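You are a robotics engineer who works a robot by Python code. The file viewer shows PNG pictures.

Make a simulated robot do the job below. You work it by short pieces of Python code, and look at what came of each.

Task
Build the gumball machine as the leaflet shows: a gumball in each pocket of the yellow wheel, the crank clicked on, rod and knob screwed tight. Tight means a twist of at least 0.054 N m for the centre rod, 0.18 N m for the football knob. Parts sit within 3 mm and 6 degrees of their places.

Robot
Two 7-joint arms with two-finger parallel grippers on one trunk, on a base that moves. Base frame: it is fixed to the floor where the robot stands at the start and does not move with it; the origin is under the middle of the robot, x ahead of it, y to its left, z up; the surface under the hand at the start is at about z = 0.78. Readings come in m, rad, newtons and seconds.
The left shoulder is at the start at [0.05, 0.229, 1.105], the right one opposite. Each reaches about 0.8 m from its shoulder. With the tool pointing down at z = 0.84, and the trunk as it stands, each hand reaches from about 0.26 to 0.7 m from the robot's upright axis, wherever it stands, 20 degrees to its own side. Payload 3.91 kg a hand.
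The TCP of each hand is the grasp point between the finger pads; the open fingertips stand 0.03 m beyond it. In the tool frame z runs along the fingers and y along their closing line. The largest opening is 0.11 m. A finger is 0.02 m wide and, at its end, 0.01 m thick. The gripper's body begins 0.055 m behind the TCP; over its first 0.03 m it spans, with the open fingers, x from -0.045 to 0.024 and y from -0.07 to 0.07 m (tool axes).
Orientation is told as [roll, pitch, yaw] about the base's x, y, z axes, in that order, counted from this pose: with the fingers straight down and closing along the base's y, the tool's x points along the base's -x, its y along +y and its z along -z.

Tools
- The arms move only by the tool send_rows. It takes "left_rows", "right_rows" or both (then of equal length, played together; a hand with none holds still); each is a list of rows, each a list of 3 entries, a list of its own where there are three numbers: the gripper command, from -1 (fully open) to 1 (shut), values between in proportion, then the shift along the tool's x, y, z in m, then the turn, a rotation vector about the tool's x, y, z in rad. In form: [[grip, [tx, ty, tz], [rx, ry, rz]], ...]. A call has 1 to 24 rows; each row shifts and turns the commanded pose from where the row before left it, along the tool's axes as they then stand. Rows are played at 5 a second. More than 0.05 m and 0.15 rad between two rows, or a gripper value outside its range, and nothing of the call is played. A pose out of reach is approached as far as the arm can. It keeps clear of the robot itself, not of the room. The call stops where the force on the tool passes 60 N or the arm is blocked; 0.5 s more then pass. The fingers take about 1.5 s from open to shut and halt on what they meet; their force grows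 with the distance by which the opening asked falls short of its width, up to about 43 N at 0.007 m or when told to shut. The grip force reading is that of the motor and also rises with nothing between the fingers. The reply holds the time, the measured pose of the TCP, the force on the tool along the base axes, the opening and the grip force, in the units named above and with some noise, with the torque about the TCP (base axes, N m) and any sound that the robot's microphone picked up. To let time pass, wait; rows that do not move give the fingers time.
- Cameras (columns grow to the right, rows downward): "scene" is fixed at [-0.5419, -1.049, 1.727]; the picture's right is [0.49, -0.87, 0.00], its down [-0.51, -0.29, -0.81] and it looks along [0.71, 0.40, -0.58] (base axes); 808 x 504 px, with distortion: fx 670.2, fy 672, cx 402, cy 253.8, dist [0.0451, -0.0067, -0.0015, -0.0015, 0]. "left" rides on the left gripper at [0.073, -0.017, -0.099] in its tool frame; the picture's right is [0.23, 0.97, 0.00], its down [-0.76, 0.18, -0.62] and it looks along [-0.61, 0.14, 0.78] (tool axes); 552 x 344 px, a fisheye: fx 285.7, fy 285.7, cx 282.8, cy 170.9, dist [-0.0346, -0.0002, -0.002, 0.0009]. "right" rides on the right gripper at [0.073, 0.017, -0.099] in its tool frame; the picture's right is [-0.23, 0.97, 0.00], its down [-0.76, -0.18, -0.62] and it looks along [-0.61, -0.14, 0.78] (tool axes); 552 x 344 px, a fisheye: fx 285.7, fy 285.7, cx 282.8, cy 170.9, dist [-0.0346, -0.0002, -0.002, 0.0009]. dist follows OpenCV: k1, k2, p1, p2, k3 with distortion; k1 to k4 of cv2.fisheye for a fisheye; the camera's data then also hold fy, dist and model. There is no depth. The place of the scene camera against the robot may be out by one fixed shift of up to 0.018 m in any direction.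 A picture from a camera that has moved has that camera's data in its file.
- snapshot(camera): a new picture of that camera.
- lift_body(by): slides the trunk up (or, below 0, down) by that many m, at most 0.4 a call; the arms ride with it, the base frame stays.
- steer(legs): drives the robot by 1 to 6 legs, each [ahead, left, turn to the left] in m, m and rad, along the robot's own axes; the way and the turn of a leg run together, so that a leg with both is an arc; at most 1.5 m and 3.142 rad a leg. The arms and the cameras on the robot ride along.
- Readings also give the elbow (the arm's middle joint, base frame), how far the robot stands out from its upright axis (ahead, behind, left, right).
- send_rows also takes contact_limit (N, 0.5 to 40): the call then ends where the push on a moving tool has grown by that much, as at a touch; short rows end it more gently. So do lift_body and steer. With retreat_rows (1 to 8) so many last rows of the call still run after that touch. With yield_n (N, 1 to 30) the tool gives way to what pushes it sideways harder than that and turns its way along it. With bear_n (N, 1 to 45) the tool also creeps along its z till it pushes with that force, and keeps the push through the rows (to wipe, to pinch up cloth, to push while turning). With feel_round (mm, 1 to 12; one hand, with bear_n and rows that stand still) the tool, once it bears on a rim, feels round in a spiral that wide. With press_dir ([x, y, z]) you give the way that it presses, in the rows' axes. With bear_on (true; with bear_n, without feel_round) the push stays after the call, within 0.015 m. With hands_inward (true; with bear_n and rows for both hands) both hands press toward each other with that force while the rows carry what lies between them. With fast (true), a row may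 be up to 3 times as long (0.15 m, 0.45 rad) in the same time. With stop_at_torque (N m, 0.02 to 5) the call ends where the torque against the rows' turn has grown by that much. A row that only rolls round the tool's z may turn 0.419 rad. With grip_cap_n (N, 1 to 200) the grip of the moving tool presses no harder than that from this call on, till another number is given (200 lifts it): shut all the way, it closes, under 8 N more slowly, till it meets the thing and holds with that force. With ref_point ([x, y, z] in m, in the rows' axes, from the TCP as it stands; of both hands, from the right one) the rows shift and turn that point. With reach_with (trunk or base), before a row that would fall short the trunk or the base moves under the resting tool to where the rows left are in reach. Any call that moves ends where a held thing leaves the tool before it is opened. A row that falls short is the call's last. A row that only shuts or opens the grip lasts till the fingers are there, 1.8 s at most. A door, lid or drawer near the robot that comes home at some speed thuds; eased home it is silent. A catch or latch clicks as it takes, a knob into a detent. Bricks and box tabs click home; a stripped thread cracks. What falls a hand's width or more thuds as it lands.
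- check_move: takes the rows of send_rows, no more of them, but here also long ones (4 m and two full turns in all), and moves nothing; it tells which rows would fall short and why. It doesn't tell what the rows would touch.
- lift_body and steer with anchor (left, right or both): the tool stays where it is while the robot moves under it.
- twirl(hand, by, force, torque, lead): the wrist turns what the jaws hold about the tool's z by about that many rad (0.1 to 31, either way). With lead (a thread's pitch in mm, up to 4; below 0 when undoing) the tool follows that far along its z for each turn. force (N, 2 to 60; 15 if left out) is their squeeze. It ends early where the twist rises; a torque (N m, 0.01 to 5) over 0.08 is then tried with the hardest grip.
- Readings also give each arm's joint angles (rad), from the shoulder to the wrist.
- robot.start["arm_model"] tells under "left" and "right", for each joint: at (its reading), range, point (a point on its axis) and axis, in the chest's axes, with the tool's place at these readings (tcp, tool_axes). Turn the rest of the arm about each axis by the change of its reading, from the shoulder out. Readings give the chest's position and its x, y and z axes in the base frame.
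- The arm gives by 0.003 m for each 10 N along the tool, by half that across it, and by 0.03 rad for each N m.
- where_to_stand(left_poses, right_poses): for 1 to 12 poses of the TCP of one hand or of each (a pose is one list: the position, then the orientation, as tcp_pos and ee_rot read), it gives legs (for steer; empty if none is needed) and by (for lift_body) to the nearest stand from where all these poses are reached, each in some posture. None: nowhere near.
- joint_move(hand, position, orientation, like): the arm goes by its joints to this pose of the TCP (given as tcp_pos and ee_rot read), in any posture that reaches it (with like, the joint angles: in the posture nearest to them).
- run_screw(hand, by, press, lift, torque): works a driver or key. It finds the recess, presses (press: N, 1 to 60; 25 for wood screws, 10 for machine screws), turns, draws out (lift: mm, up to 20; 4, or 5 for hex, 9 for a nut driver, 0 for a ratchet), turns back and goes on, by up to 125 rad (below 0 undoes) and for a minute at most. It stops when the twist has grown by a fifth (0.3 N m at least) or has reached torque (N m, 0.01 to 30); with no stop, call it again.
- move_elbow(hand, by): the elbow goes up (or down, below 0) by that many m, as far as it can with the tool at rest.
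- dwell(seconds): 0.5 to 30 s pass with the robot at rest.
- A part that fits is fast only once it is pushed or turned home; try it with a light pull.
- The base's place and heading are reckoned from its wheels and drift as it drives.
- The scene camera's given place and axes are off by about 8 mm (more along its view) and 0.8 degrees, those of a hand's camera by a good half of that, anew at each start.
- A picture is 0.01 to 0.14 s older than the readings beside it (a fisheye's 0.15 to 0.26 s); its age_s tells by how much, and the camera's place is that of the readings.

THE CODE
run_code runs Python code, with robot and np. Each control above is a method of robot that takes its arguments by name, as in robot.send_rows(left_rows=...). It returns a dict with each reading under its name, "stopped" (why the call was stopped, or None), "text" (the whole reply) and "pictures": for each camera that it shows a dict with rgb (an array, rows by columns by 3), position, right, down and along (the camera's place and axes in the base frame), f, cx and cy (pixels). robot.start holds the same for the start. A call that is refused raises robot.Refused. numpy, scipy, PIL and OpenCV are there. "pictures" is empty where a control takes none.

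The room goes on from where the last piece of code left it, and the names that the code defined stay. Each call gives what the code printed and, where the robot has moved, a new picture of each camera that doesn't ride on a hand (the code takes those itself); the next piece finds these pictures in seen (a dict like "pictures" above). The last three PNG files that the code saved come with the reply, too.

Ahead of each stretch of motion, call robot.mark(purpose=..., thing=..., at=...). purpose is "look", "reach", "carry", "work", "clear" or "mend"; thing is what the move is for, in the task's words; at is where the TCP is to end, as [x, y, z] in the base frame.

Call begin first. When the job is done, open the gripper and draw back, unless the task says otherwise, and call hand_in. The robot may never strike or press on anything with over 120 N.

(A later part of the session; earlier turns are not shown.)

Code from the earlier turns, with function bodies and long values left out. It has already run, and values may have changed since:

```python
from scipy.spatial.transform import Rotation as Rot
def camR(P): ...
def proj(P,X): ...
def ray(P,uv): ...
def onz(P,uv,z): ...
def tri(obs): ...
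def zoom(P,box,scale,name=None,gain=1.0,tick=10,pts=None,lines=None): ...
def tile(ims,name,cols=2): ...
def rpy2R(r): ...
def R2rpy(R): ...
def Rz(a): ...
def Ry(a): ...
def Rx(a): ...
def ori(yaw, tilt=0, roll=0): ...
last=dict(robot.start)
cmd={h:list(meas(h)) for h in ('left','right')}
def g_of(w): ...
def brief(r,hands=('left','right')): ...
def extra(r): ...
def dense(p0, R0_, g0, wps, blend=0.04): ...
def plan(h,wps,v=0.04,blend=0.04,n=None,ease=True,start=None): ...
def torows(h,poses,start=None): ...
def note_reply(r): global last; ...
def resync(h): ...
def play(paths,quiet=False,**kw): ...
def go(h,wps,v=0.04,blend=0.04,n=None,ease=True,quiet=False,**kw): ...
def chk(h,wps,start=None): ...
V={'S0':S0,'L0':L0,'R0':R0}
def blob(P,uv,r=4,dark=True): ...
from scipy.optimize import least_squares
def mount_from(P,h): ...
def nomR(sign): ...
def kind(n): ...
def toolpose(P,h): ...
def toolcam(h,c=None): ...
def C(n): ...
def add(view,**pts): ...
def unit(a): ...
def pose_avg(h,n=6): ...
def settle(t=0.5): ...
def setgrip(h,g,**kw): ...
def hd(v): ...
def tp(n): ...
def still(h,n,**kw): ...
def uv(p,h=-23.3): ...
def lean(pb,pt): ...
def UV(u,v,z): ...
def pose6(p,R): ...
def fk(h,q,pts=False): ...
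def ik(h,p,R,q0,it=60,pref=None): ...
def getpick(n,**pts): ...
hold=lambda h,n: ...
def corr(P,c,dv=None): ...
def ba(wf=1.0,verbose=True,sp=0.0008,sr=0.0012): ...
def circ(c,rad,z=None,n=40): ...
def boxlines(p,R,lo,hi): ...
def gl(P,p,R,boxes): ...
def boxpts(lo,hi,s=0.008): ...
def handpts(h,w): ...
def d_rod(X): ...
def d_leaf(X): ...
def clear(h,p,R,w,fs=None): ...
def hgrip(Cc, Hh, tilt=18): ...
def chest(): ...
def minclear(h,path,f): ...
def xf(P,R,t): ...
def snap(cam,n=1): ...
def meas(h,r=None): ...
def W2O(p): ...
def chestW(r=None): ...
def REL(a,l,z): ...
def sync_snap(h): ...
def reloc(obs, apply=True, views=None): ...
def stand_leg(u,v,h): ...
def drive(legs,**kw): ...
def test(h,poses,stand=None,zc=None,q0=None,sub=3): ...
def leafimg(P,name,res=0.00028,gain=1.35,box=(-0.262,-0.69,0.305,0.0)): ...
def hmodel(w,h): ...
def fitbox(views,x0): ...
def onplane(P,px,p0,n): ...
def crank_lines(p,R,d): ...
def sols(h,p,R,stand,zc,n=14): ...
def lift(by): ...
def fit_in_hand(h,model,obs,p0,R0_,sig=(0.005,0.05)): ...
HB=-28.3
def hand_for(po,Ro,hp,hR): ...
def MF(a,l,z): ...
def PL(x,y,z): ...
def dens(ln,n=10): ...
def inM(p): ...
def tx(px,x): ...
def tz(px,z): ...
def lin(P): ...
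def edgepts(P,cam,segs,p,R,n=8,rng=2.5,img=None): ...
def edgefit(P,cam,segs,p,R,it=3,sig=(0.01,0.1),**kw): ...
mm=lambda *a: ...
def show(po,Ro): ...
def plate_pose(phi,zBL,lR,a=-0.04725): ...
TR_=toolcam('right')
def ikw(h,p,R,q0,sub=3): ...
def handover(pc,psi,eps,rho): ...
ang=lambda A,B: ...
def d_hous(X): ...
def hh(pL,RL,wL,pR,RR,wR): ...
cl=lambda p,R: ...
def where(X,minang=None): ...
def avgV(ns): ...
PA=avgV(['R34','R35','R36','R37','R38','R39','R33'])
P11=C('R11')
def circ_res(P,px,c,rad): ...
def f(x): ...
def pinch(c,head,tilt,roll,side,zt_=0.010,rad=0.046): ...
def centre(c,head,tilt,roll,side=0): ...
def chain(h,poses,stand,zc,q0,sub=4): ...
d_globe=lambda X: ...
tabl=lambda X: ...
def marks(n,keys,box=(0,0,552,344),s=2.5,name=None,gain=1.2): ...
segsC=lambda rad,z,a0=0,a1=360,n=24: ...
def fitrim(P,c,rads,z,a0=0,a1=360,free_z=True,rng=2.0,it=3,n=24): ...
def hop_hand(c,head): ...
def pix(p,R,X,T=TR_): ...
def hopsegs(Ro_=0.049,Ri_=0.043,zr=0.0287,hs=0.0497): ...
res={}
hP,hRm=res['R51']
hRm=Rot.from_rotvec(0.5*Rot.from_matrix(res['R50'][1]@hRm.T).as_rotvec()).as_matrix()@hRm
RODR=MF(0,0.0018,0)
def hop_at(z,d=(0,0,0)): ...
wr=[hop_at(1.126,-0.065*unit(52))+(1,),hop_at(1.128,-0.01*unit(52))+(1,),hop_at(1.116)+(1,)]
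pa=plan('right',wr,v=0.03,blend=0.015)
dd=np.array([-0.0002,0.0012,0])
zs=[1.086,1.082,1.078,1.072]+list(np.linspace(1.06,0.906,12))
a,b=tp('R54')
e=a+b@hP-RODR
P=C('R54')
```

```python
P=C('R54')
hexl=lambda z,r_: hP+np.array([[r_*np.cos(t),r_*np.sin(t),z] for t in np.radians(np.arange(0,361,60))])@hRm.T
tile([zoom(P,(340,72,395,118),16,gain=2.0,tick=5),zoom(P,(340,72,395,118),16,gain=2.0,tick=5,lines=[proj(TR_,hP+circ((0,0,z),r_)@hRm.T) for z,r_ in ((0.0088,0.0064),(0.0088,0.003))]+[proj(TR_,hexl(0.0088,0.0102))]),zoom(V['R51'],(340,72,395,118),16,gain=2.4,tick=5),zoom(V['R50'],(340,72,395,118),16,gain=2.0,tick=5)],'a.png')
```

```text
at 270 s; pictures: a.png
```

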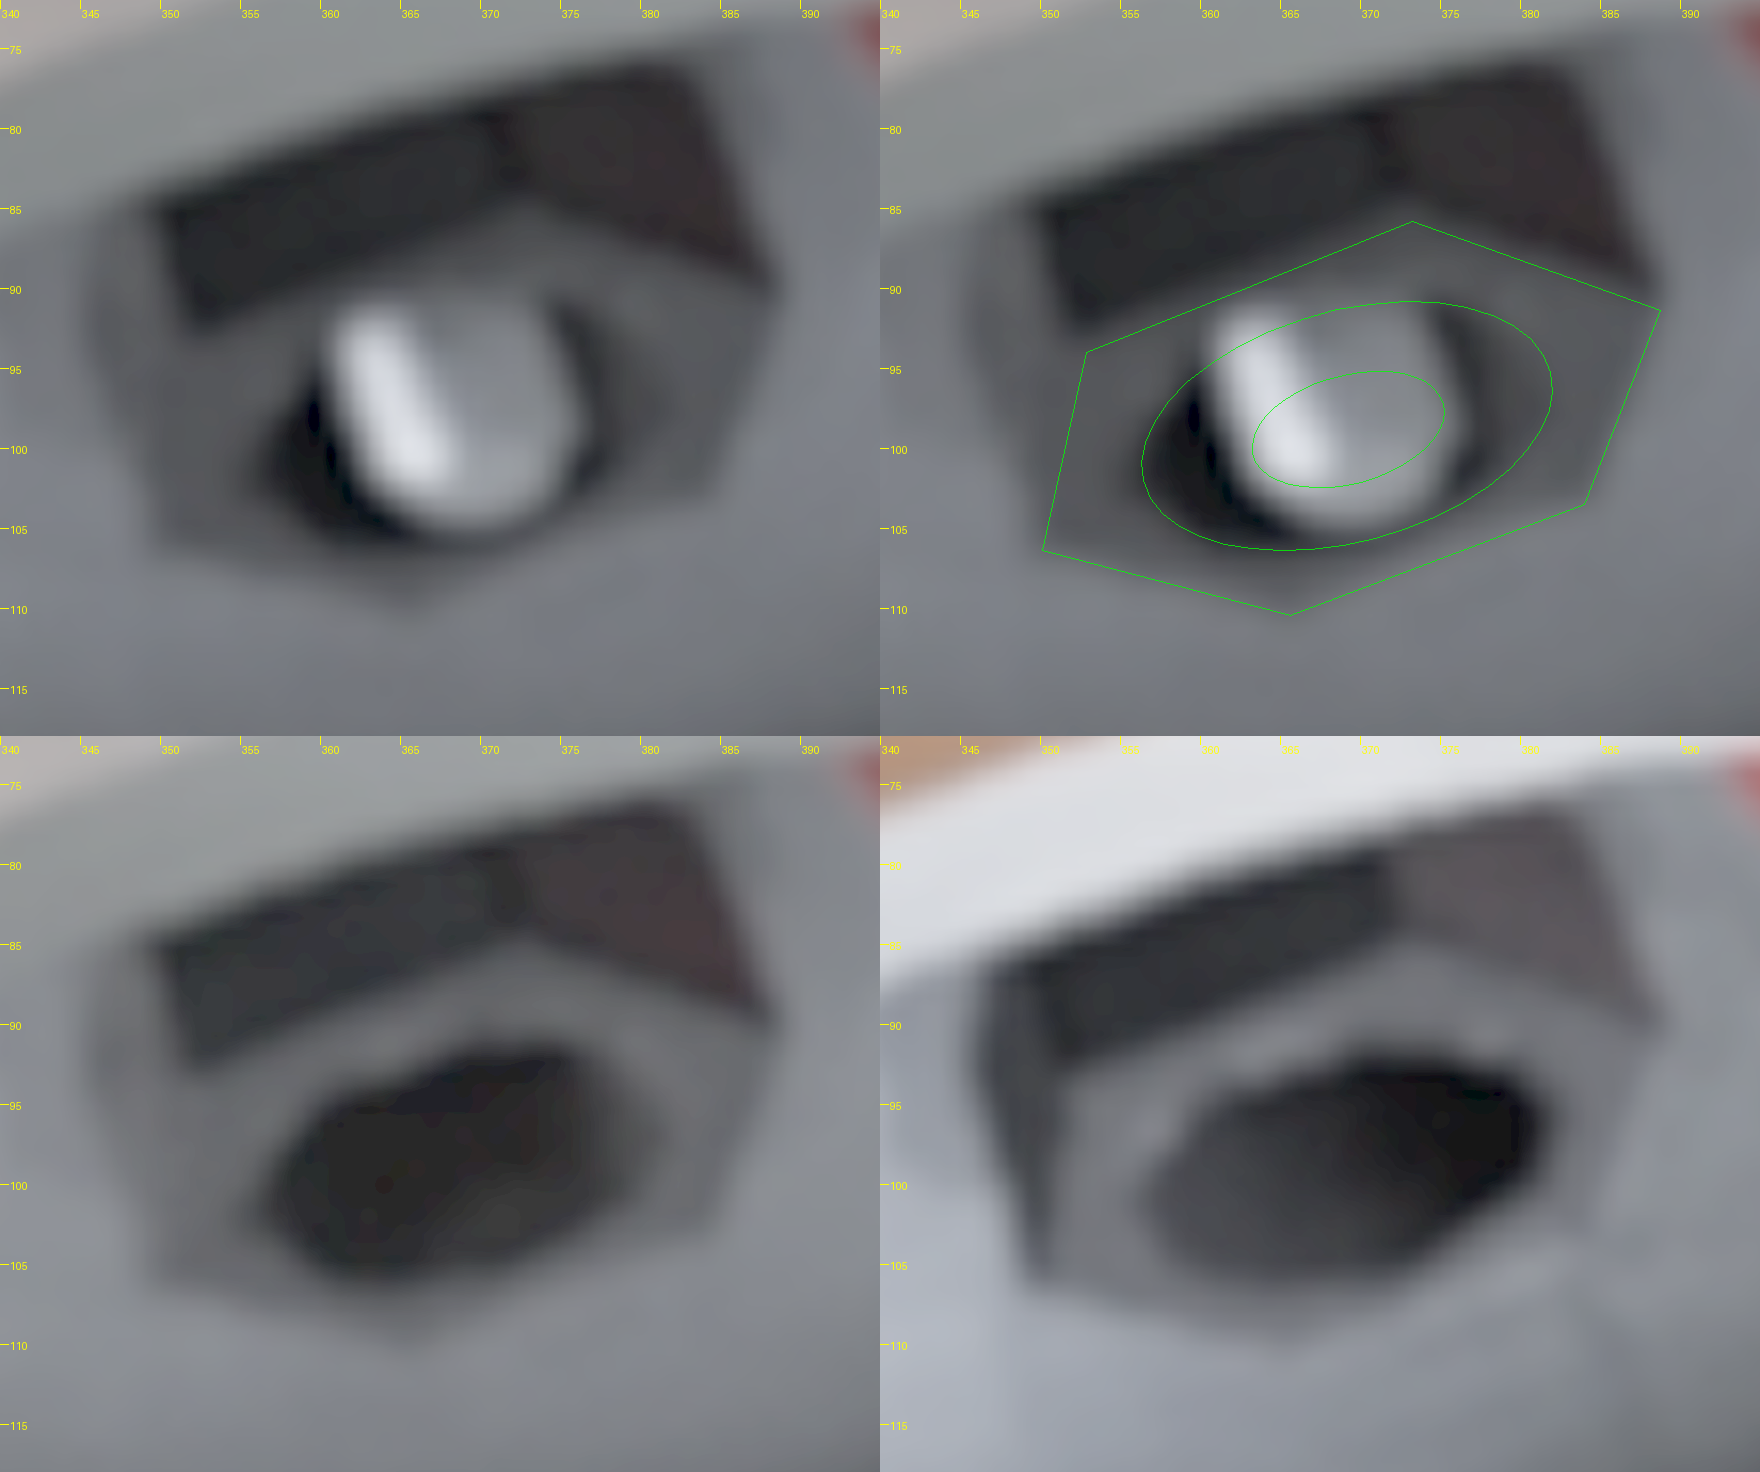

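```python
cmd['right']=list(hop_at(1.0865,dd))
dd=dd-0.0012*unit(55)
zs=[1.0868,1.085,1.082,1.078,1.072]+list(np.linspace(1.06,0.906,12))
r=play({'right':[hop_at(z,dd)+(1,) for z in zs]},contact_limit=3.5); settle()
V['R55']=snap('right',8); a,b=tp('R55'); e=a+b@hP-RODR; print('hopper vs rod',np.round(e*1000,1),last['right_mean force'])
P=C('R55'); zoom(P,(150,0,520,250),3.5,'a.png',gain=1.3)
```

```text
> right joints allow a turn about the tool's z of: [6.283, -0.524]
  > stops so far: 1
  > stopped in row 4 (right hand): the force on the tool changed by as much as was asked; the commanded pose now lies on the row's line, as far along as the tool got
t=271.8 stop=stopped in row 4 (right hand): the force on the tool changed by as much as was asked; the commanded pose now lies on the row's line, as far along as the tool got
 right p=[ 0.5762 -0.1351  1.1246] rpy=[ -0.5 -30.4  37.2] F=[-0.7, -1.4, -2.4] T=[-0.14, -0.02, 0.02] open=0.0068 gf=43.1 q=[ 2.    0.05 -1.78  1.7  -1.5   0.91 -2.47]
  err right [0. 0. 0.] [0. 0. 0.]
hopper vs rod [   0.2   -0.1 1086.4] [-0.19, -0.41, -2.56]
at 272 s; pictures: scene, a.png
```

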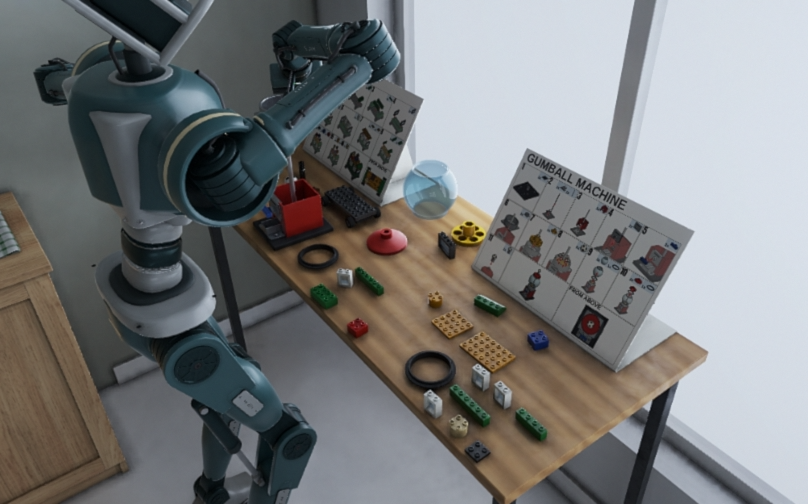

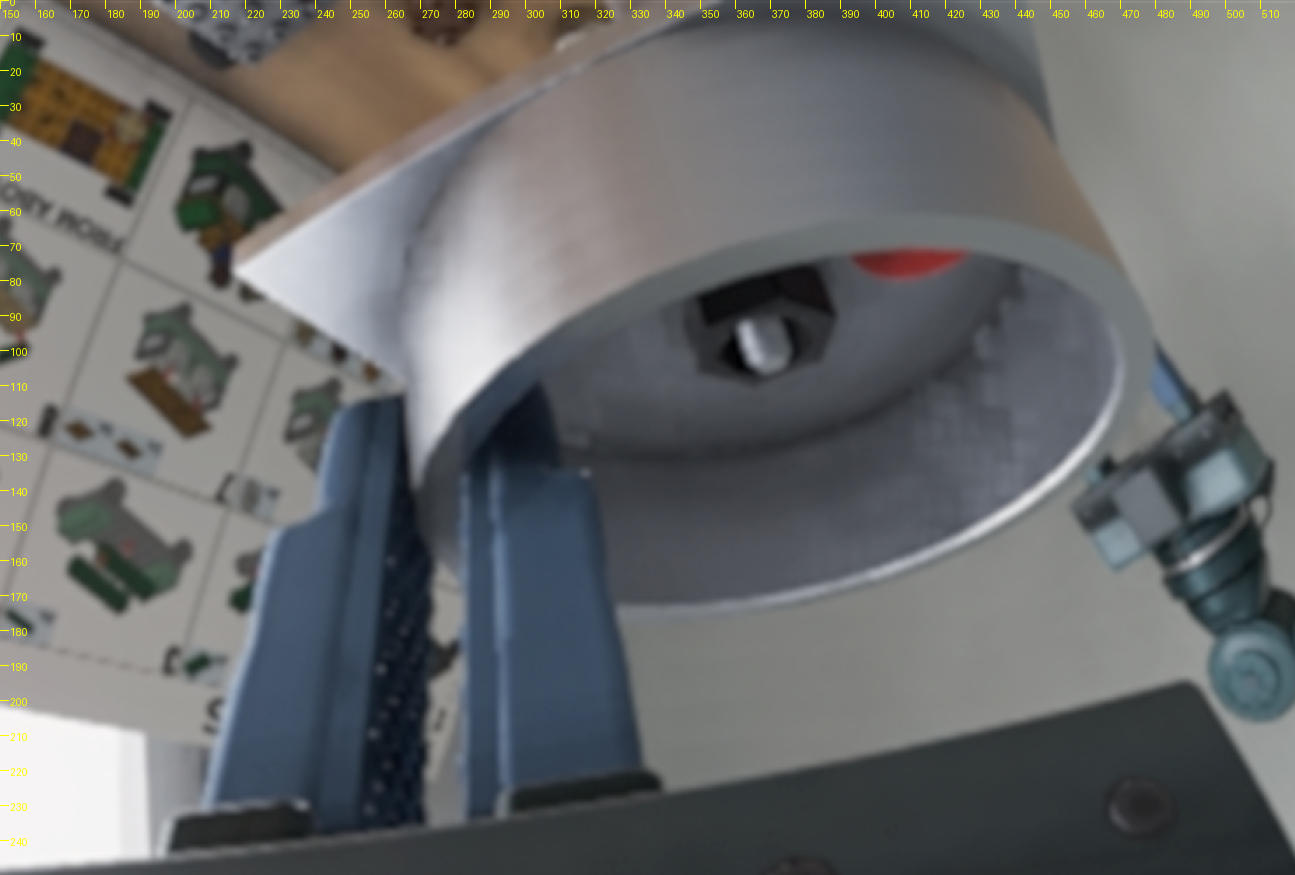

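```python
cmd['right']=list(hop_at(1.0858,dd))
dd=dd-0.0012*unit(55)
zs=[1.0862,1.0845,1.082,1.078,1.072]+list(np.linspace(1.06,0.906,12))
r=play({'right':[hop_at(z,dd)+(1,) for z in zs]},contact_limit=3.5); settle()
V['R56']=snap('right',8); a,b=tp('R56'); e=a+b@hP-RODR; print('hopper vs rod',np.round(e*1000,1),last['right_mean force'])
P=C('R56'); zoom(P,(150,0,520,250),3.5,'a.png',gain=1.3)
```

```text
> right joints allow a turn about the tool's z of: [6.109, -1.222]
  > stops so far: 1
t=280.4 stop=None
 right p=[ 0.5763 -0.1354  0.9455] rpy=[ -0.5 -30.5  37.2] F=[1.0, 0.7, -2.7] T=[-0.12, -0.06, -0.02] open=0.0068 gf=43.1 q=[ 1.7  -0.04 -2.07  1.66 -1.98  0.68 -2.19]
  err right [-0.2 -0.5  1. ] [-0.07 -0.06 -0.44]
hopper vs rod [ -2.2  -1.8 906.9] [0.39, 0.17, -2.99]
at 281 s; pictures: scene, a.png
```

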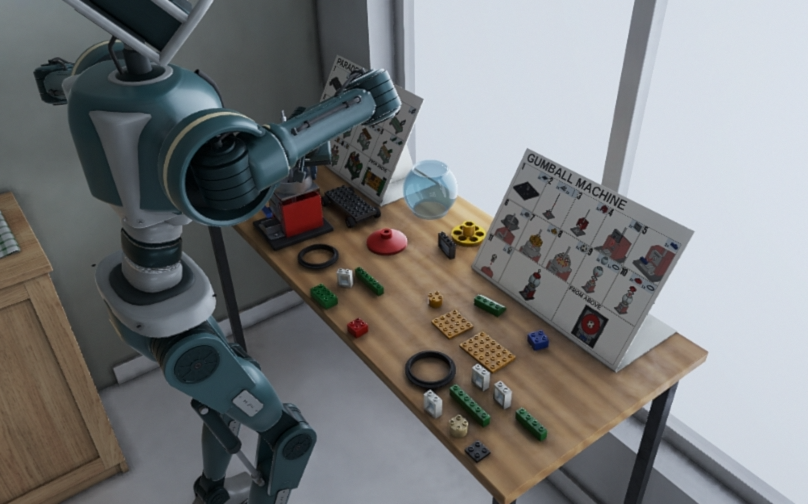

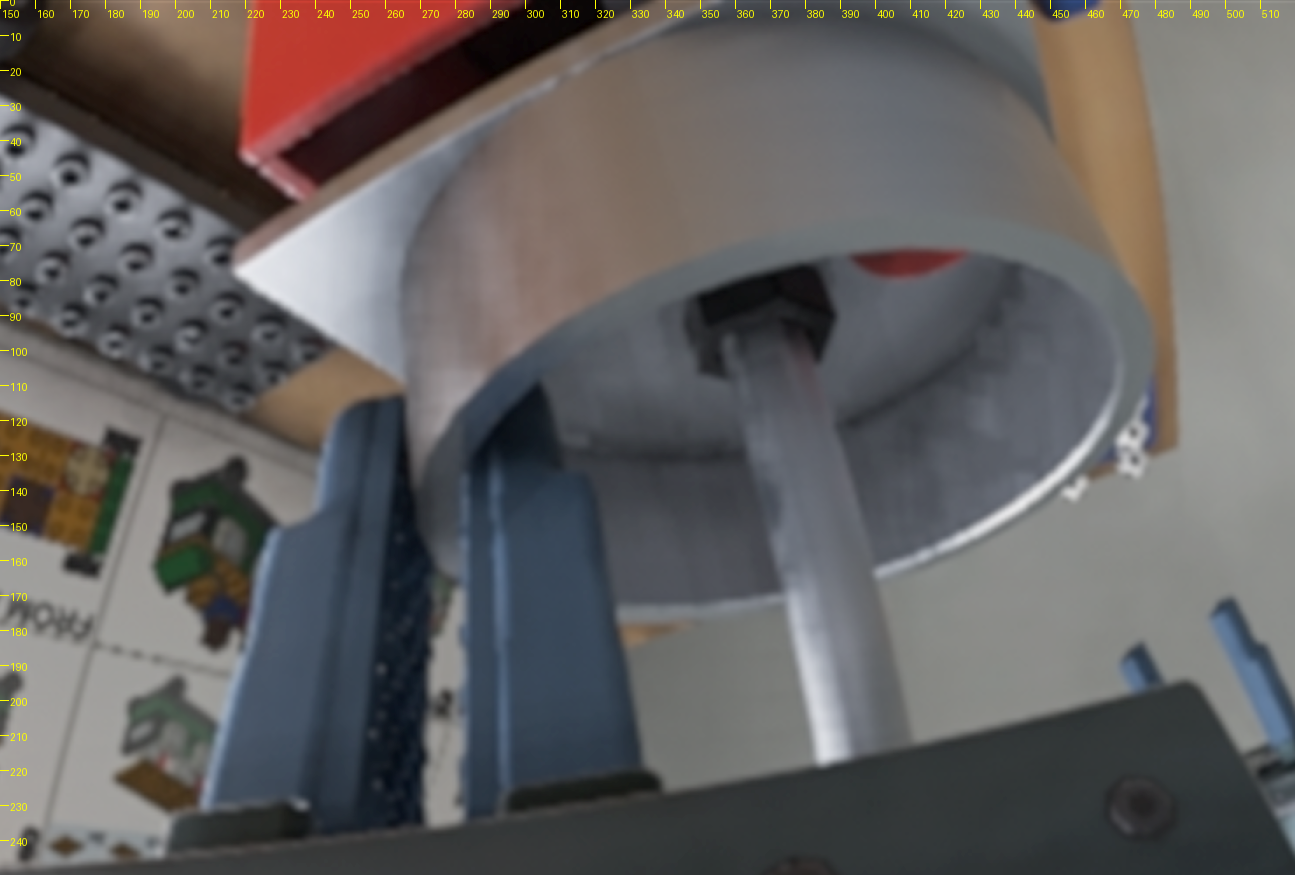

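```python
P=C('R56'); a,b=tp('R56'); po=a+b@hP; Ro=b@hRm
print('hopper',inM(po),hd(Ro[:,0]),np.degrees(Ro[:2,2]))
hs_=[(mm(x,-49,0),mm(x+2,-49,0)) for x in np.linspace(44,0,8)]+[(mm(49,y,0),mm(49,y+2,0)) for y in (-46,-42,-38)]+[(mm(49,-49,z),mm(49,-49,z+2)) for z in (-8,-16,-24)]+[(mm(x,-45.5,0),mm(x+2,-45.5,0)) for x in np.linspace(40,-8,8)]
E=edgepts(P,P,hs_,MF(0,0.0005,0.8835),Rz(HB),n=1,rng=3)
Q=np.array([e[1] for e in E]); print(np.round([inM(x)*1000 for x in onz(P,Q,0.8835)],1)[:,:2].tolist())
fs=[(np.array([x,0.0497,0]),np.array([x+0.002,0.0497,0])) for x in np.linspace(-0.046,-0.012,6)]
E2=edgepts(P,P,fs,po,Ro,n=1,rng=2); Q2=np.array([e[1] for e in E2]); print(np.round([inM(x)*1000 for x in onz(P,Q2,po[2])],1)[:,:2].tolist())
zoom(P,(205,0,345,110),9,'a.png',gain=1.3,pts=list(Q)+list(Q2),lines=[proj(P,dens([po+Ro@np.array([x,y,0.8835-po[2]]) for x,y in ((0.01,0.049),(-0.049,0.049),(-0.049,0.03))]))])
```

```text
hopper [-0.0011 -0.0008  0.9069] 151.39492611056306 [0.0947 0.1555]
[[44.5, -47.0], [38.1, -47.1], [31.4, -48.7], [25.1, -48.7], [18.8, -48.7], [12.5, -48.7], [6.4, -47.9], [nan, nan], [49.5, -45.3], [49.7, -41.3], [49.6, -37.3], [44.4, -53.6], [40.2, -57.8], [36.2, -60.9], [39.8, -45.7], [32.9, -45.8], [26.1, -45.7], [19.3, -45.6], [12.4, -45.6], [5.6, -45.5], [nan, nan], [nan, nan]]
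[[44.8, -50.5], [37.9, -50.6], [31.1, -50.7], [24.3, -50.7], [17.4, -50.9], [10.9, -49.8]]
at 281 s; pictures: a.png
```

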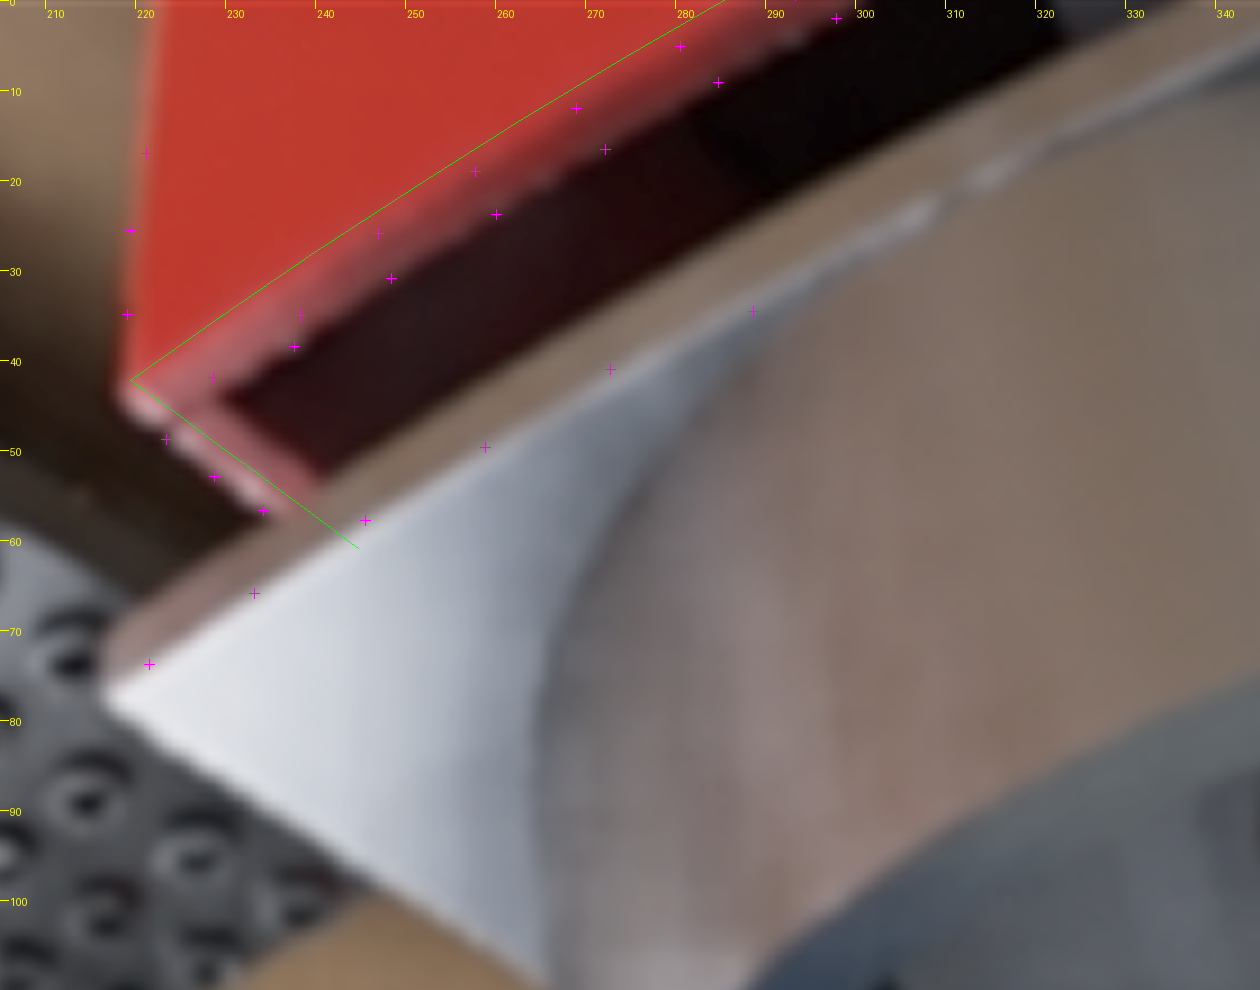

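```python
dd=dd+np.array([0.0010,0.0003,0])
r=play({'right':[hop_at(z,dd)+(1,) for z in (0.902,0.898,0.895,0.892,0.889,0.886,0.883)]},contact_limit=4); settle()
V['R57']=snap('right',8); V['S57']=snap('scene',8); a,b=tp('R57'); e=a+b@hP-RODR; print('hopper vs rod',np.round(e*1000,1),last['right_mean force'])
P=C('R57'); zoom(P,(150,0,520,250),3.5,'a.png',gain=1.3); zoom(V['S57'],(260,160,340,250),10,'b.png',gain=1.4)
```

```text
> right joints allow a turn about the tool's z of: [5.76, -1.396]
  > stops so far: 1
  > stopped in row 7 (right hand): the force on the tool changed by as much as was asked; the commanded pose now lies on the row's line, as far along as the tool got
t=282.8 stop=stopped in row 7 (right hand): the force on the tool changed by as much as was asked; the commanded pose now lies on the row's line, as far along as the tool got
 right p=[ 0.579  -0.1362  0.927 ] rpy=[ -0.5 -30.3  37.1] F=[0.4, 0.3, -2.3] T=[-0.09, 0.0, 0.0] open=0.0068 gf=43.0 q=[ 1.66 -0.06 -2.09  1.63 -2.01  0.67 -2.19]
  err right [0. 0. 0.] [0. 0. 0.]
hopper vs rod [  0.7  -1.4 888.6] [-0.33, -0.54, -2.0]
at 283 s; pictures: scene, a.png, b.png
```

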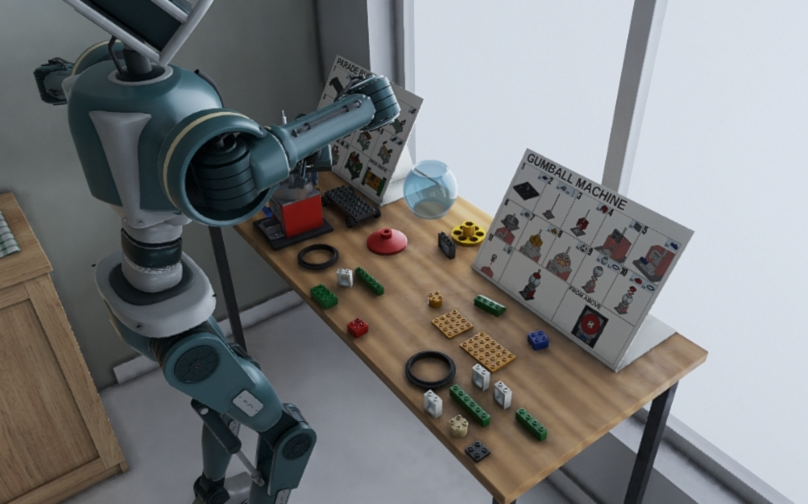

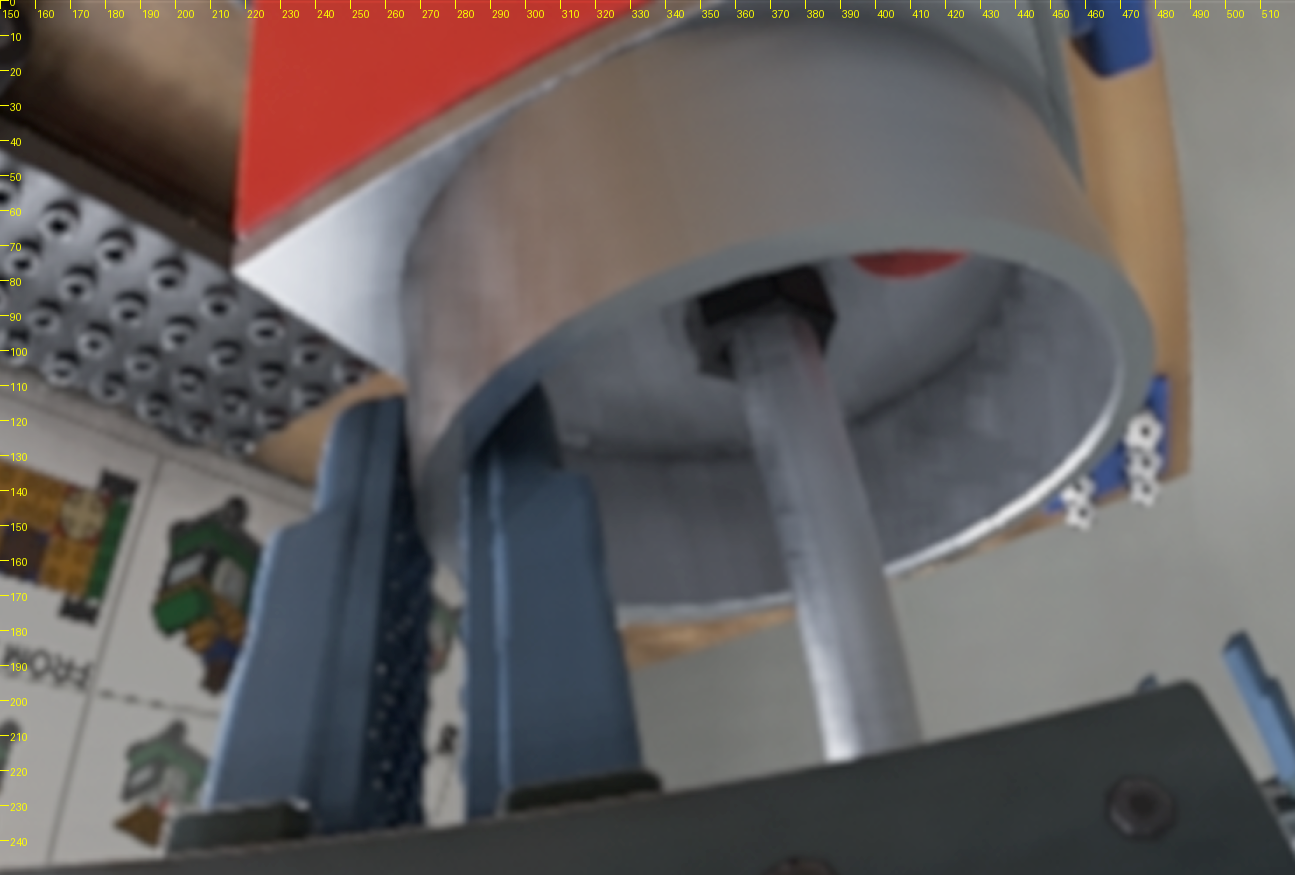

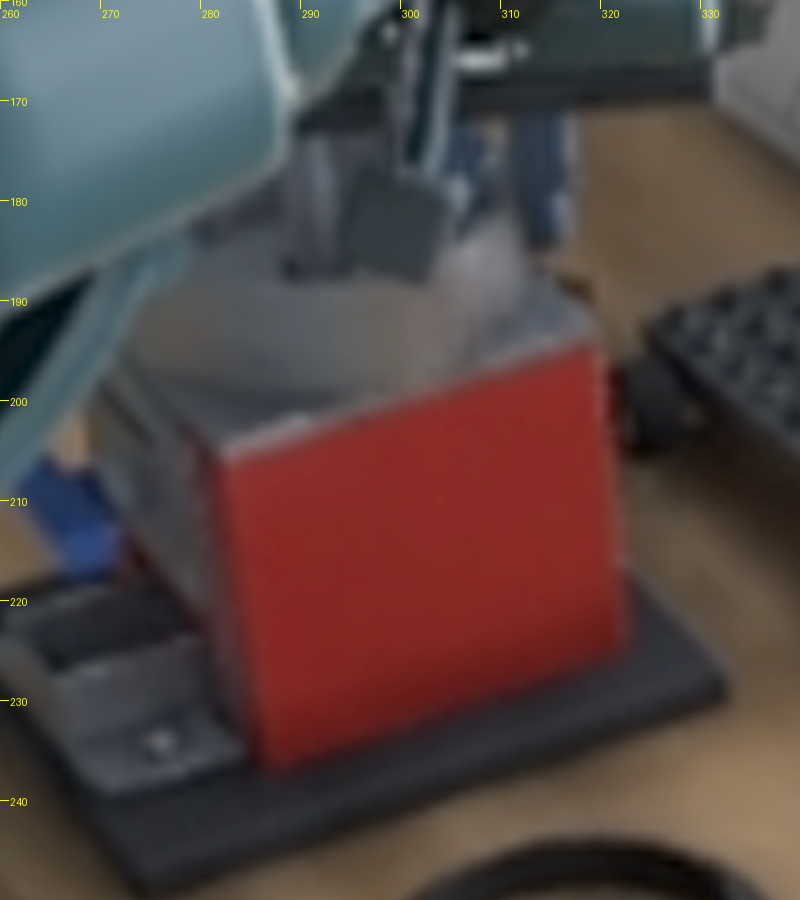

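```python
a,b=tp('R57'); HOPC=a+b@hP; HOPY=hd((b@hRm)[:,0]); print(inM(HOPC),HOPY)
print('window',tri([(PA,(137,128.5)),(P11,(216,115.5))]),tri([(PA,(176.5,136)),(P11,(253.5,123))]))
print(np.round(onz(C('R48'),[(453,38),(471,33)],0.828),3))
WC=np.array([0.7195,-0.4925,0.78])
def hubgrip(c,head,tilt=43,zc=0.029,s=0.009):
    R=ori(head,tilt,0); return c+[0,0,zc]-(0.030-s)*R[:,2],R
def d_box(c,hs,yaw):
    def f(X):
        Y=(X-c)@Rz(yaw); d=np.abs(Y)-hs; return np.linalg.norm(np.maximum(d,0),axis=1)+np.minimum(d.max(1),0)
    return f
LID=np.array([0.599,-0.328,0.79]); d_lid=lambda X: np.maximum(np.linalg.norm(X[:,:2]-LID[:2],axis=1)-0.052,X[:,2]-0.825)
zoom(PA,(125,100,195,165),12,'a.png',gain=1.2,tick=5)
for head in (-25,-15,-5):
    p,R=hubgrip(WC,head); print(head,end=' '); clear('right',p,R,0.042,{'leaf':d_leaf,'globe':d_globe,'lid':d_lid,'tab':tabl})
    p,R=hubgrip(MF(0,0,0.8905),head+39.4); clear('right',p,R,0.034,{'rod':d_rod})
    for x in chain('right',[hubgrip(WC+[0,0,0.1],head),hubgrip(WC,head),hubgrip(MF(0,-0.15,1.1),head+39.4),hubgrip(MF(0,0,1.12),head+39.4),hubgrip(MF(0,0,0.89),head+39.4)],(0.179,-0.055,-21.2),1.224,last['right_joint angles']): print('   ',np.round(x[0],2),round(x[1]),np.round(x[3],2))
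```

```text
[0.0013 0.0009 0.8886] 151.43768118281702
window (array([ 0.6163, -0.4951,  0.8204]), [array([ 0.4, -0.2]), array([-0.3,  0.2])]) (array([ 0.6541, -0.4474,  0.82  ]), [array([-0.8,  0.3]), array([ 0.7, -0.4])])
[[ 0.616 -0.48   0.828]
 [ 0.631 -0.486  0.828]]
-25  | leaf: body 39 block 77 cam 115 fing 59 wrist 83 | globe: body 32 block 68 cam 93 fing 41 wrist 77 | lid: body 47 block 86 cam 15 fing 83 wrist 54 | tab: body 68 block 99 cam 40 fing 16 wrist 92
 | rod: body 28 block 14 cam 98 fing 11 wrist 49
    [ 1.5   0.37 -2.01  1.27 -2.35  0.83 -1.67] 0 [ 0.53 -0.37  1.2 ]
    [ 1.28  0.27 -2.01  1.   -2.5   0.69 -1.61] 0 [ 0.53 -0.34  1.13]
    [ 1.99  0.42 -1.66  2.38 -2.01  1.22 -1.63] 0 [ 0.51 -0.38  1.34]
    [ 2.01 -0.06 -1.62  1.87 -1.93  1.22 -1.66] 0 [ 0.51 -0.23  1.35]
    [ 1.53 -0.18 -2.04  1.79 -2.55  1.13 -1.39] 0 [ 0.54 -0.2   1.2 ]
-15  | leaf: body 31 block 72 cam 98 fing 51 wrist 70 | globe: body 42 block 73 cam 111 fing 43 wrist 91 | lid: body 47 block 91 cam 41 fing 84 wrist 61 | tab: body 68 block 99 cam 40 fing 16 wrist 92
 | rod: body 28 block 14 cam 98 fing 11 wrist 49
    [ 1.5   0.44 -2.    1.29 -2.32  0.69 -1.85] 0 [ 0.53 -0.39  1.2 ]
    [ 1.25  0.33 -1.95  1.03 -2.5   0.56 -1.81] 0 [ 0.52 -0.36  1.12]
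    [ 1.95  0.51 -1.66  2.38 -1.99  1.09 -1.87] 0 [ 0.5  -0.41  1.33]
    [ 1.97  0.01 -1.62  1.9  -1.93  1.1  -1.85] 0 [ 0.52 -0.26  1.34]
    [ 1.49 -0.08 -2.    1.81 -2.59  1.01 -1.59] 0 [ 0.54 -0.23  1.19]
-5  | leaf: body 18 block 65 cam 81 fing 42 wrist 56 | globe: body 53 block 77 cam 127 fing 46 wrist 103 | lid: body 51 block 99 cam 66 fing 87 wrist 72 | tab: body 68 block 99 cam 40 fing 16 wrist 92
 | rod: body 28 block 14 cam 98 fing 11 wrist 49
    [ 1.51  0.48 -2.02  1.28 -2.21  0.53 -2.1 ] 0 [ 0.52 -0.4   1.2 ]
    [ 1.25  0.38 -1.94  1.02 -2.36  0.41 -2.09] 0 [ 0.52 -0.37  1.12]
    [ 1.95  0.59 -1.68  2.36 -1.9   0.93 -2.13] 0 [ 0.49 -0.43  1.32]
    [ 1.96  0.08 -1.63  1.91 -1.86  0.97 -2.07] 0 [ 0.53 -0.28  1.34]
    [ 1.44  0.01 -1.96  1.82 -2.57  0.88 -1.84] 0 [ 0.54 -0.25  1.18]
at 283 s; pictures: a.png
```

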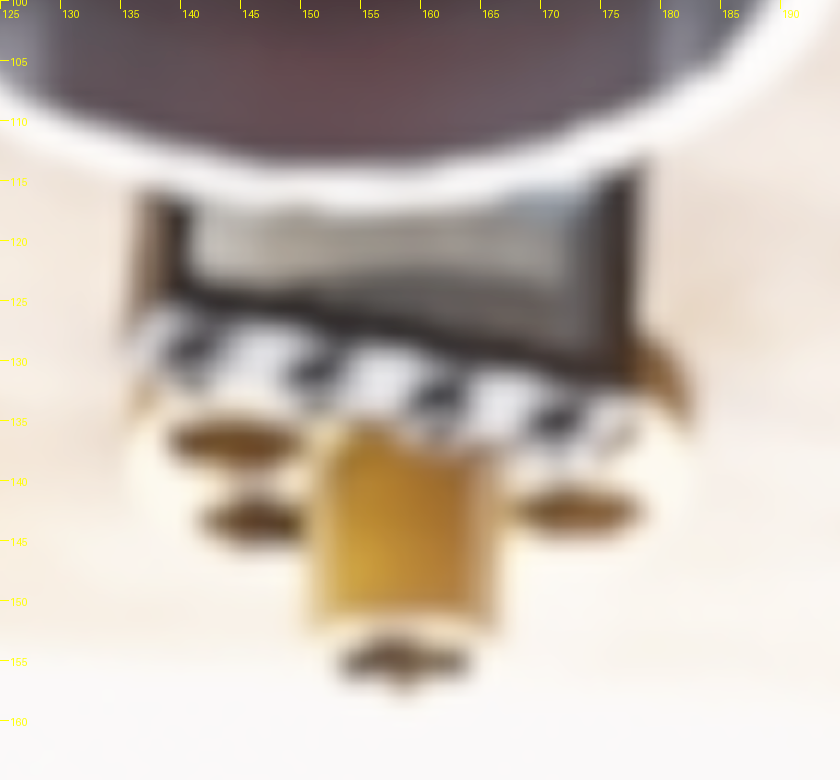

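```python
d_win=d_box(np.array([0.635,-0.471,0.80]),np.array([0.033,0.009,0.025]),51.5)
d_hop=lambda X: np.maximum(np.abs(np.linalg.norm(X[:,:2]-HOPC[:2],axis=1)-0.046)-0.003,X[:,2]-0.917)
a,b=tp('R57'); cmd['right']=[a,b]
HEADW=-12; pW,RW=hubgrip(WC,HEADW); pWh=pW-0.07*RW[:,2]+[0,0,0.02]
r0=cmd['right'][0]
wr=[(r0-0.05*b[:,2],b,g_of(0.024)),(r0-0.085*b[:,2]-0.05*b[:,1],ori(28,33,0),g_of(0.03)),(pWh+[-0.02,0.05,0.05],ori(-5,41,0),g_of(0.042)),(pWh,RW,g_of(0.044))]
pa=plan('right',wr,start=(r0,b,g_of(0.022)),v=0.045); print(len(pa))
for nm,f_ in (('rod',d_rod),('hop',d_hop),('leaf',d_leaf),('globe',d_globe),('lid',d_lid),('win',d_win)): print(nm,minclear('right',pa,f_).astype(int))
clear('right',pW,RW,0.044,{'win':d_win})
robot.mark(purpose='clear',thing='hopper',at=W2O(wr[0][0]))
setgrip('right',g_of(0.022),quiet=True); V['R58']=snap('right',4)
robot.mark(purpose='reach',thing='yellow wheel',at=W2O(pW))
r=play({'right':pa}); settle()
V['R59']=snap('right',8); V['S59']=snap('scene',8); P=C('R59')
def wheel_lines(c,R,Rd=0.042,zd=0.012,zh=0.040,rp=0.0265,rk=0.0105):
    L=[circ((0,0,zd),Rd),circ((0,0,0),Rd),circ((0,0,zh),0.013),np.array([[0.0108*np.cos(t),0.0108*np.sin(t),zh] for t in np.radians(np.arange(0,361,60))])]+[circ(rp*unit(t)+[0,0,zd],rk) for t in range(0,360,60)]
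    return [c+l@R.T for l in L]
tile([zoom(P,(210,0,350,120),7,gain=1.1),zoom(P,(210,0,350,120),7,gain=1.1,lines=[proj(P,l) for l in wheel_lines(WC,Rz(52.3))])],'a.png')
```

```text
11
rod [ 15  37  62  99 139 180 220 255 285 303 312]
hop [  5  33  48  77 103 137 177 212 242 260 269]
leaf [218 230 217 202 197 190 181 135  91  65  54]
globe [226 222 193 159 130 109  98  81  69  64  65]
lid [116 125 140 134 124 115 105  95  73  71  67]
win [289 293 267 225 183 145 114  95  73  53  45]
 | win: body 23 block 61 cam 25 fing 26 wrist 48
  > right joints allow a turn about the tool's z of: [5.585, -1.745]
  > stops so far: 1
t=286.5 stop=None
 right p=[ 0.6555 -0.4879  0.895 ] rpy=[  0.6 -43.  -13.3] F=[0.1, -0.3, 0.6] T=[0.01, 0.03, -0.01] open=0.0432 gf=0.0 q=[ 1.49  0.52 -2.09  1.48 -2.53  0.67 -1.66]
  err right [ 1.6 -0.5 -0.6] [ 0.4  -0.12  0.13]
at 287 s; pictures: scene, a.png
```

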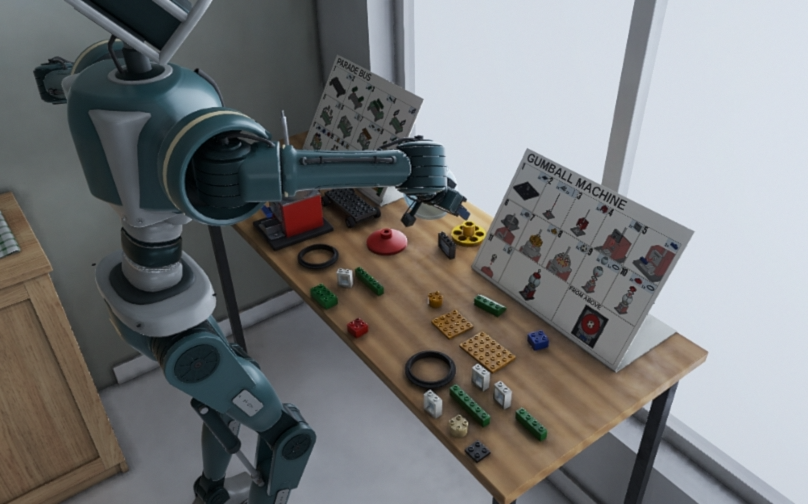

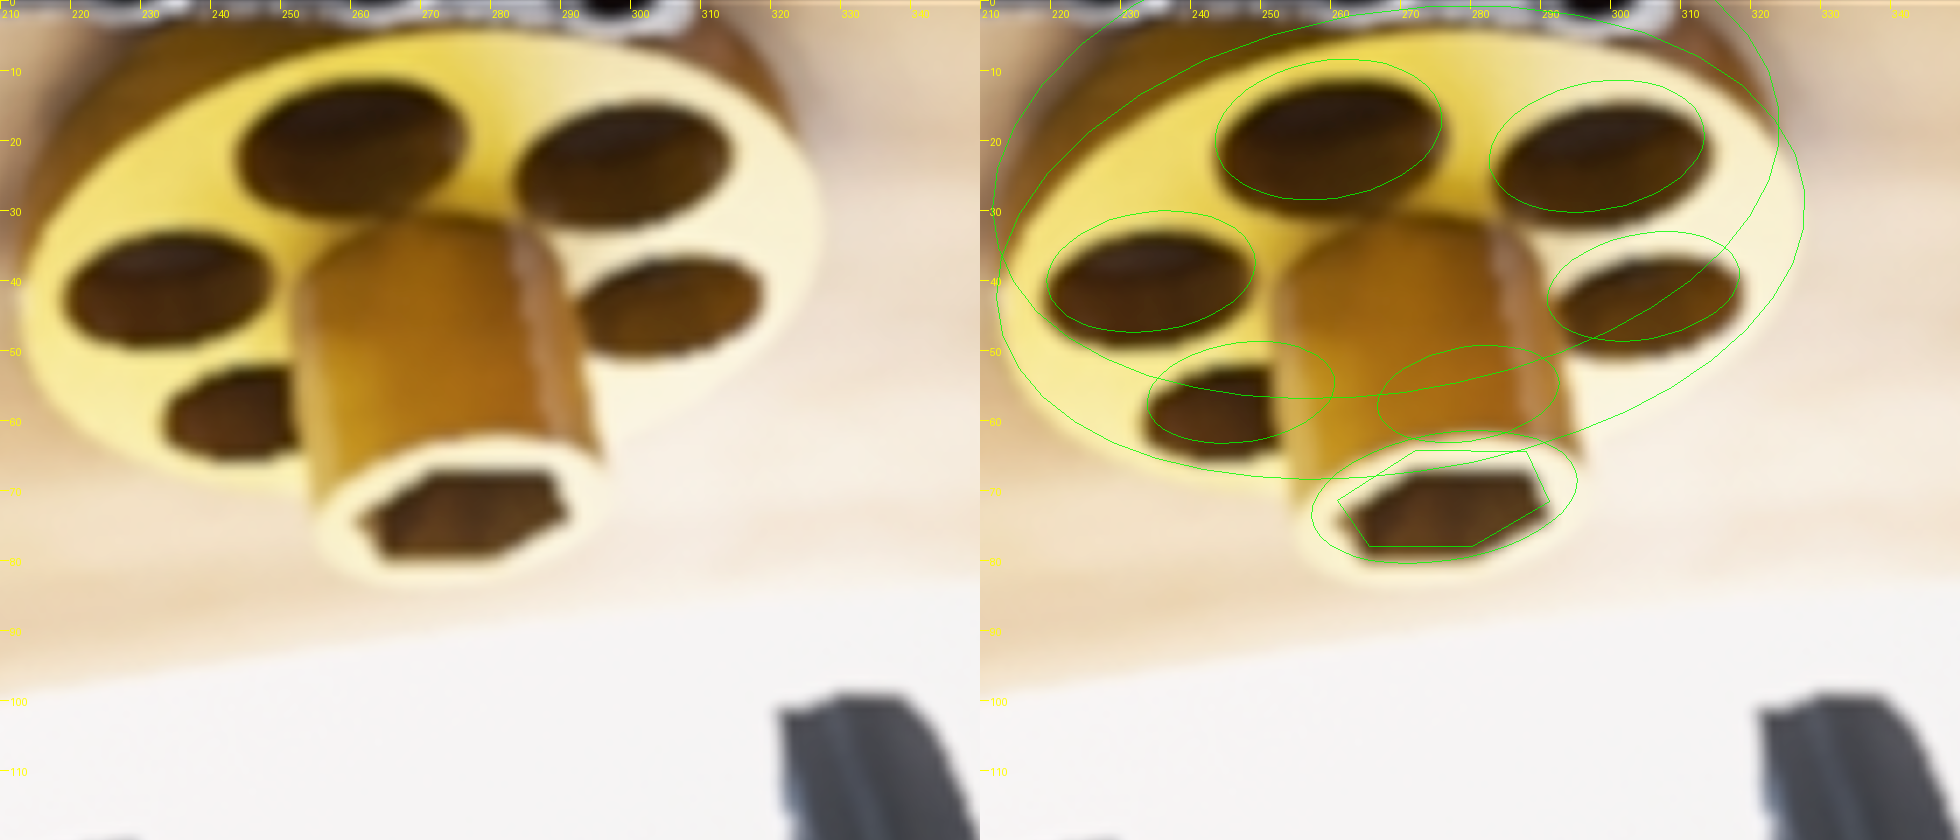

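```python
def pocket_edges(P,cam,c,R,ks,zd,rp,rk,n=12,rng=2.5):
    out=[]
    for k in ks:
        S=[(s0+rp*unit(60*k),s1+rp*unit(60*k)) for s0,s1 in segsC(rk,zd,0,360,n)]
        out+=[(k,e[1]) for e in edgepts(P,cam,S,c,R,n=1,rng=rng)]
    return out
def fit_wheel(views,c,yaw,zd=0.012,rp=0.0265,rk=0.0105,zs=0.0001,it=3):
    x=np.array([c[0],c[1],np.radians(yaw),zd,rp,rk])
    for i in range(it):
        E={n:pocket_edges(V[n],C(n),np.r_[x[:2],c[2]],Rz(np.degrees(x[2])),ks,x[3],x[4],x[5]) for n,ks in views.items()}
        def f(y):
            out=[]
            for n,e in E.items():
                P=C(n)
                for k in views[n]:
                    Q=np.array([q for kk,q in e if kk==k and np.isfinite(q).all()]); cc=np.r_[y[:2],c[2]+y[3]]+y[4]*unit(np.degrees(y[2])+60*k)
                    out.append(circ_res(P,Q,cc,y[5])/0.6)
            return np.r_[np.concatenate(out),(y[3]-zd)/zs]
        s=least_squares(f,x,x_scale=0.001,loss='soft_l1'); x=s.x
    print('c',np.round(x[:2],4),'yaw',round(np.degrees(x[2]),2),'zd,rp,rk',np.round(x[3:]*1000,1),'res',round(np.median(abs(s.fun))*0.6,2)); return x
P=C('R59'); print([ (k,np.round(proj(P,WC+0.0265*unit(52.3+60*k)+[0,0,0.012])[0])) for k in range(6)])
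x=fit_wheel({'R59':[0,1,2,3]},WC+0.003*unit(-12),52.3)
x=fit_wheel({'R59':[0,1,2,3]},WC,52.3,zd=0.014)
print(onz(P,(276,73.3),0.82),onz(P,(276,73.3),0.822))
```

```text
[(0, array([305.,  41.])), (1, array([298.,  21.])), (2, array([260.,  19.])), (3, array([234.,  39.])), (4, array([247.,  56.])), (5, array([280.,  57.]))]
c [ 0.723  -0.4939] yaw 51.64 zd,rp,rk [12.  27.3 10.6] res 0.19
c [ 0.7203 -0.493 ] yaw 51.66 zd,rp,rk [14.  26.8 10.4] res 0.16
[[ 0.7217 -0.4938  0.82  ]] [[ 0.7182 -0.4926  0.822 ]]
at 287 s; pictures: none, as the robot has not moved
```

```python
WC=np.array([0.722,-0.4936,0.78]); pW,RW=hubgrip(WC,HEADW,zc=0.030)
a,b=tp('R59'); print(np.round((a-cmd['right'][0])*1000,1)); cmd['right'][0]=a
r=go('right',[(pW-0.03*RW[:,2]+[0,0,0.004],RW,g_of(0.044)),(pW,RW,g_of(0.042))],v=0.025,blend=0.02); settle()
V['R60']=snap('right',8); P=C('R60'); a,b=tp('R60'); print(np.round((a-pW)*1000,1))
print([ (k,np.round(proj(P,WC+0.027*unit(51.65+60*k)+[0,0,0.0126])[0])) for k in range(6)])
zoom(P,(170,40,400,210),6,'a.png',gain=1.1,lines=[proj(P,l) for l in wheel_lines(WC,Rz(51.65),zd=0.0126,rp=0.027)])
```

```text
[ 1.2  0.4 -0.6]
  > right joints allow a turn about the tool's z of: [5.76, -1.745]
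  > stops so far: 1
t=288.4 stop=None
 right p=[ 0.7032 -0.4988  0.8268] rpy=[  0.4 -43.1 -13.2] F=[0.5, -0.4, 0.0] T=[-0.01, -0.04, -0.03] open=0.0432 gf=0.1 q=[ 1.32  0.31 -2.11  1.01 -2.44  0.45 -1.76]
  err right [0.3 0.5 1.4] [ 0.27 -0.15  0.13]
[0.3 0.5 0.2]
[(0, array([323., 101.])), (1, array([317.,  79.])), (2, array([254.,  78.])), (3, array([215., 104.])), (4, array([237., 121.])), (5, array([284., 118.]))]
at 289 s; pictures: scene, a.png
```

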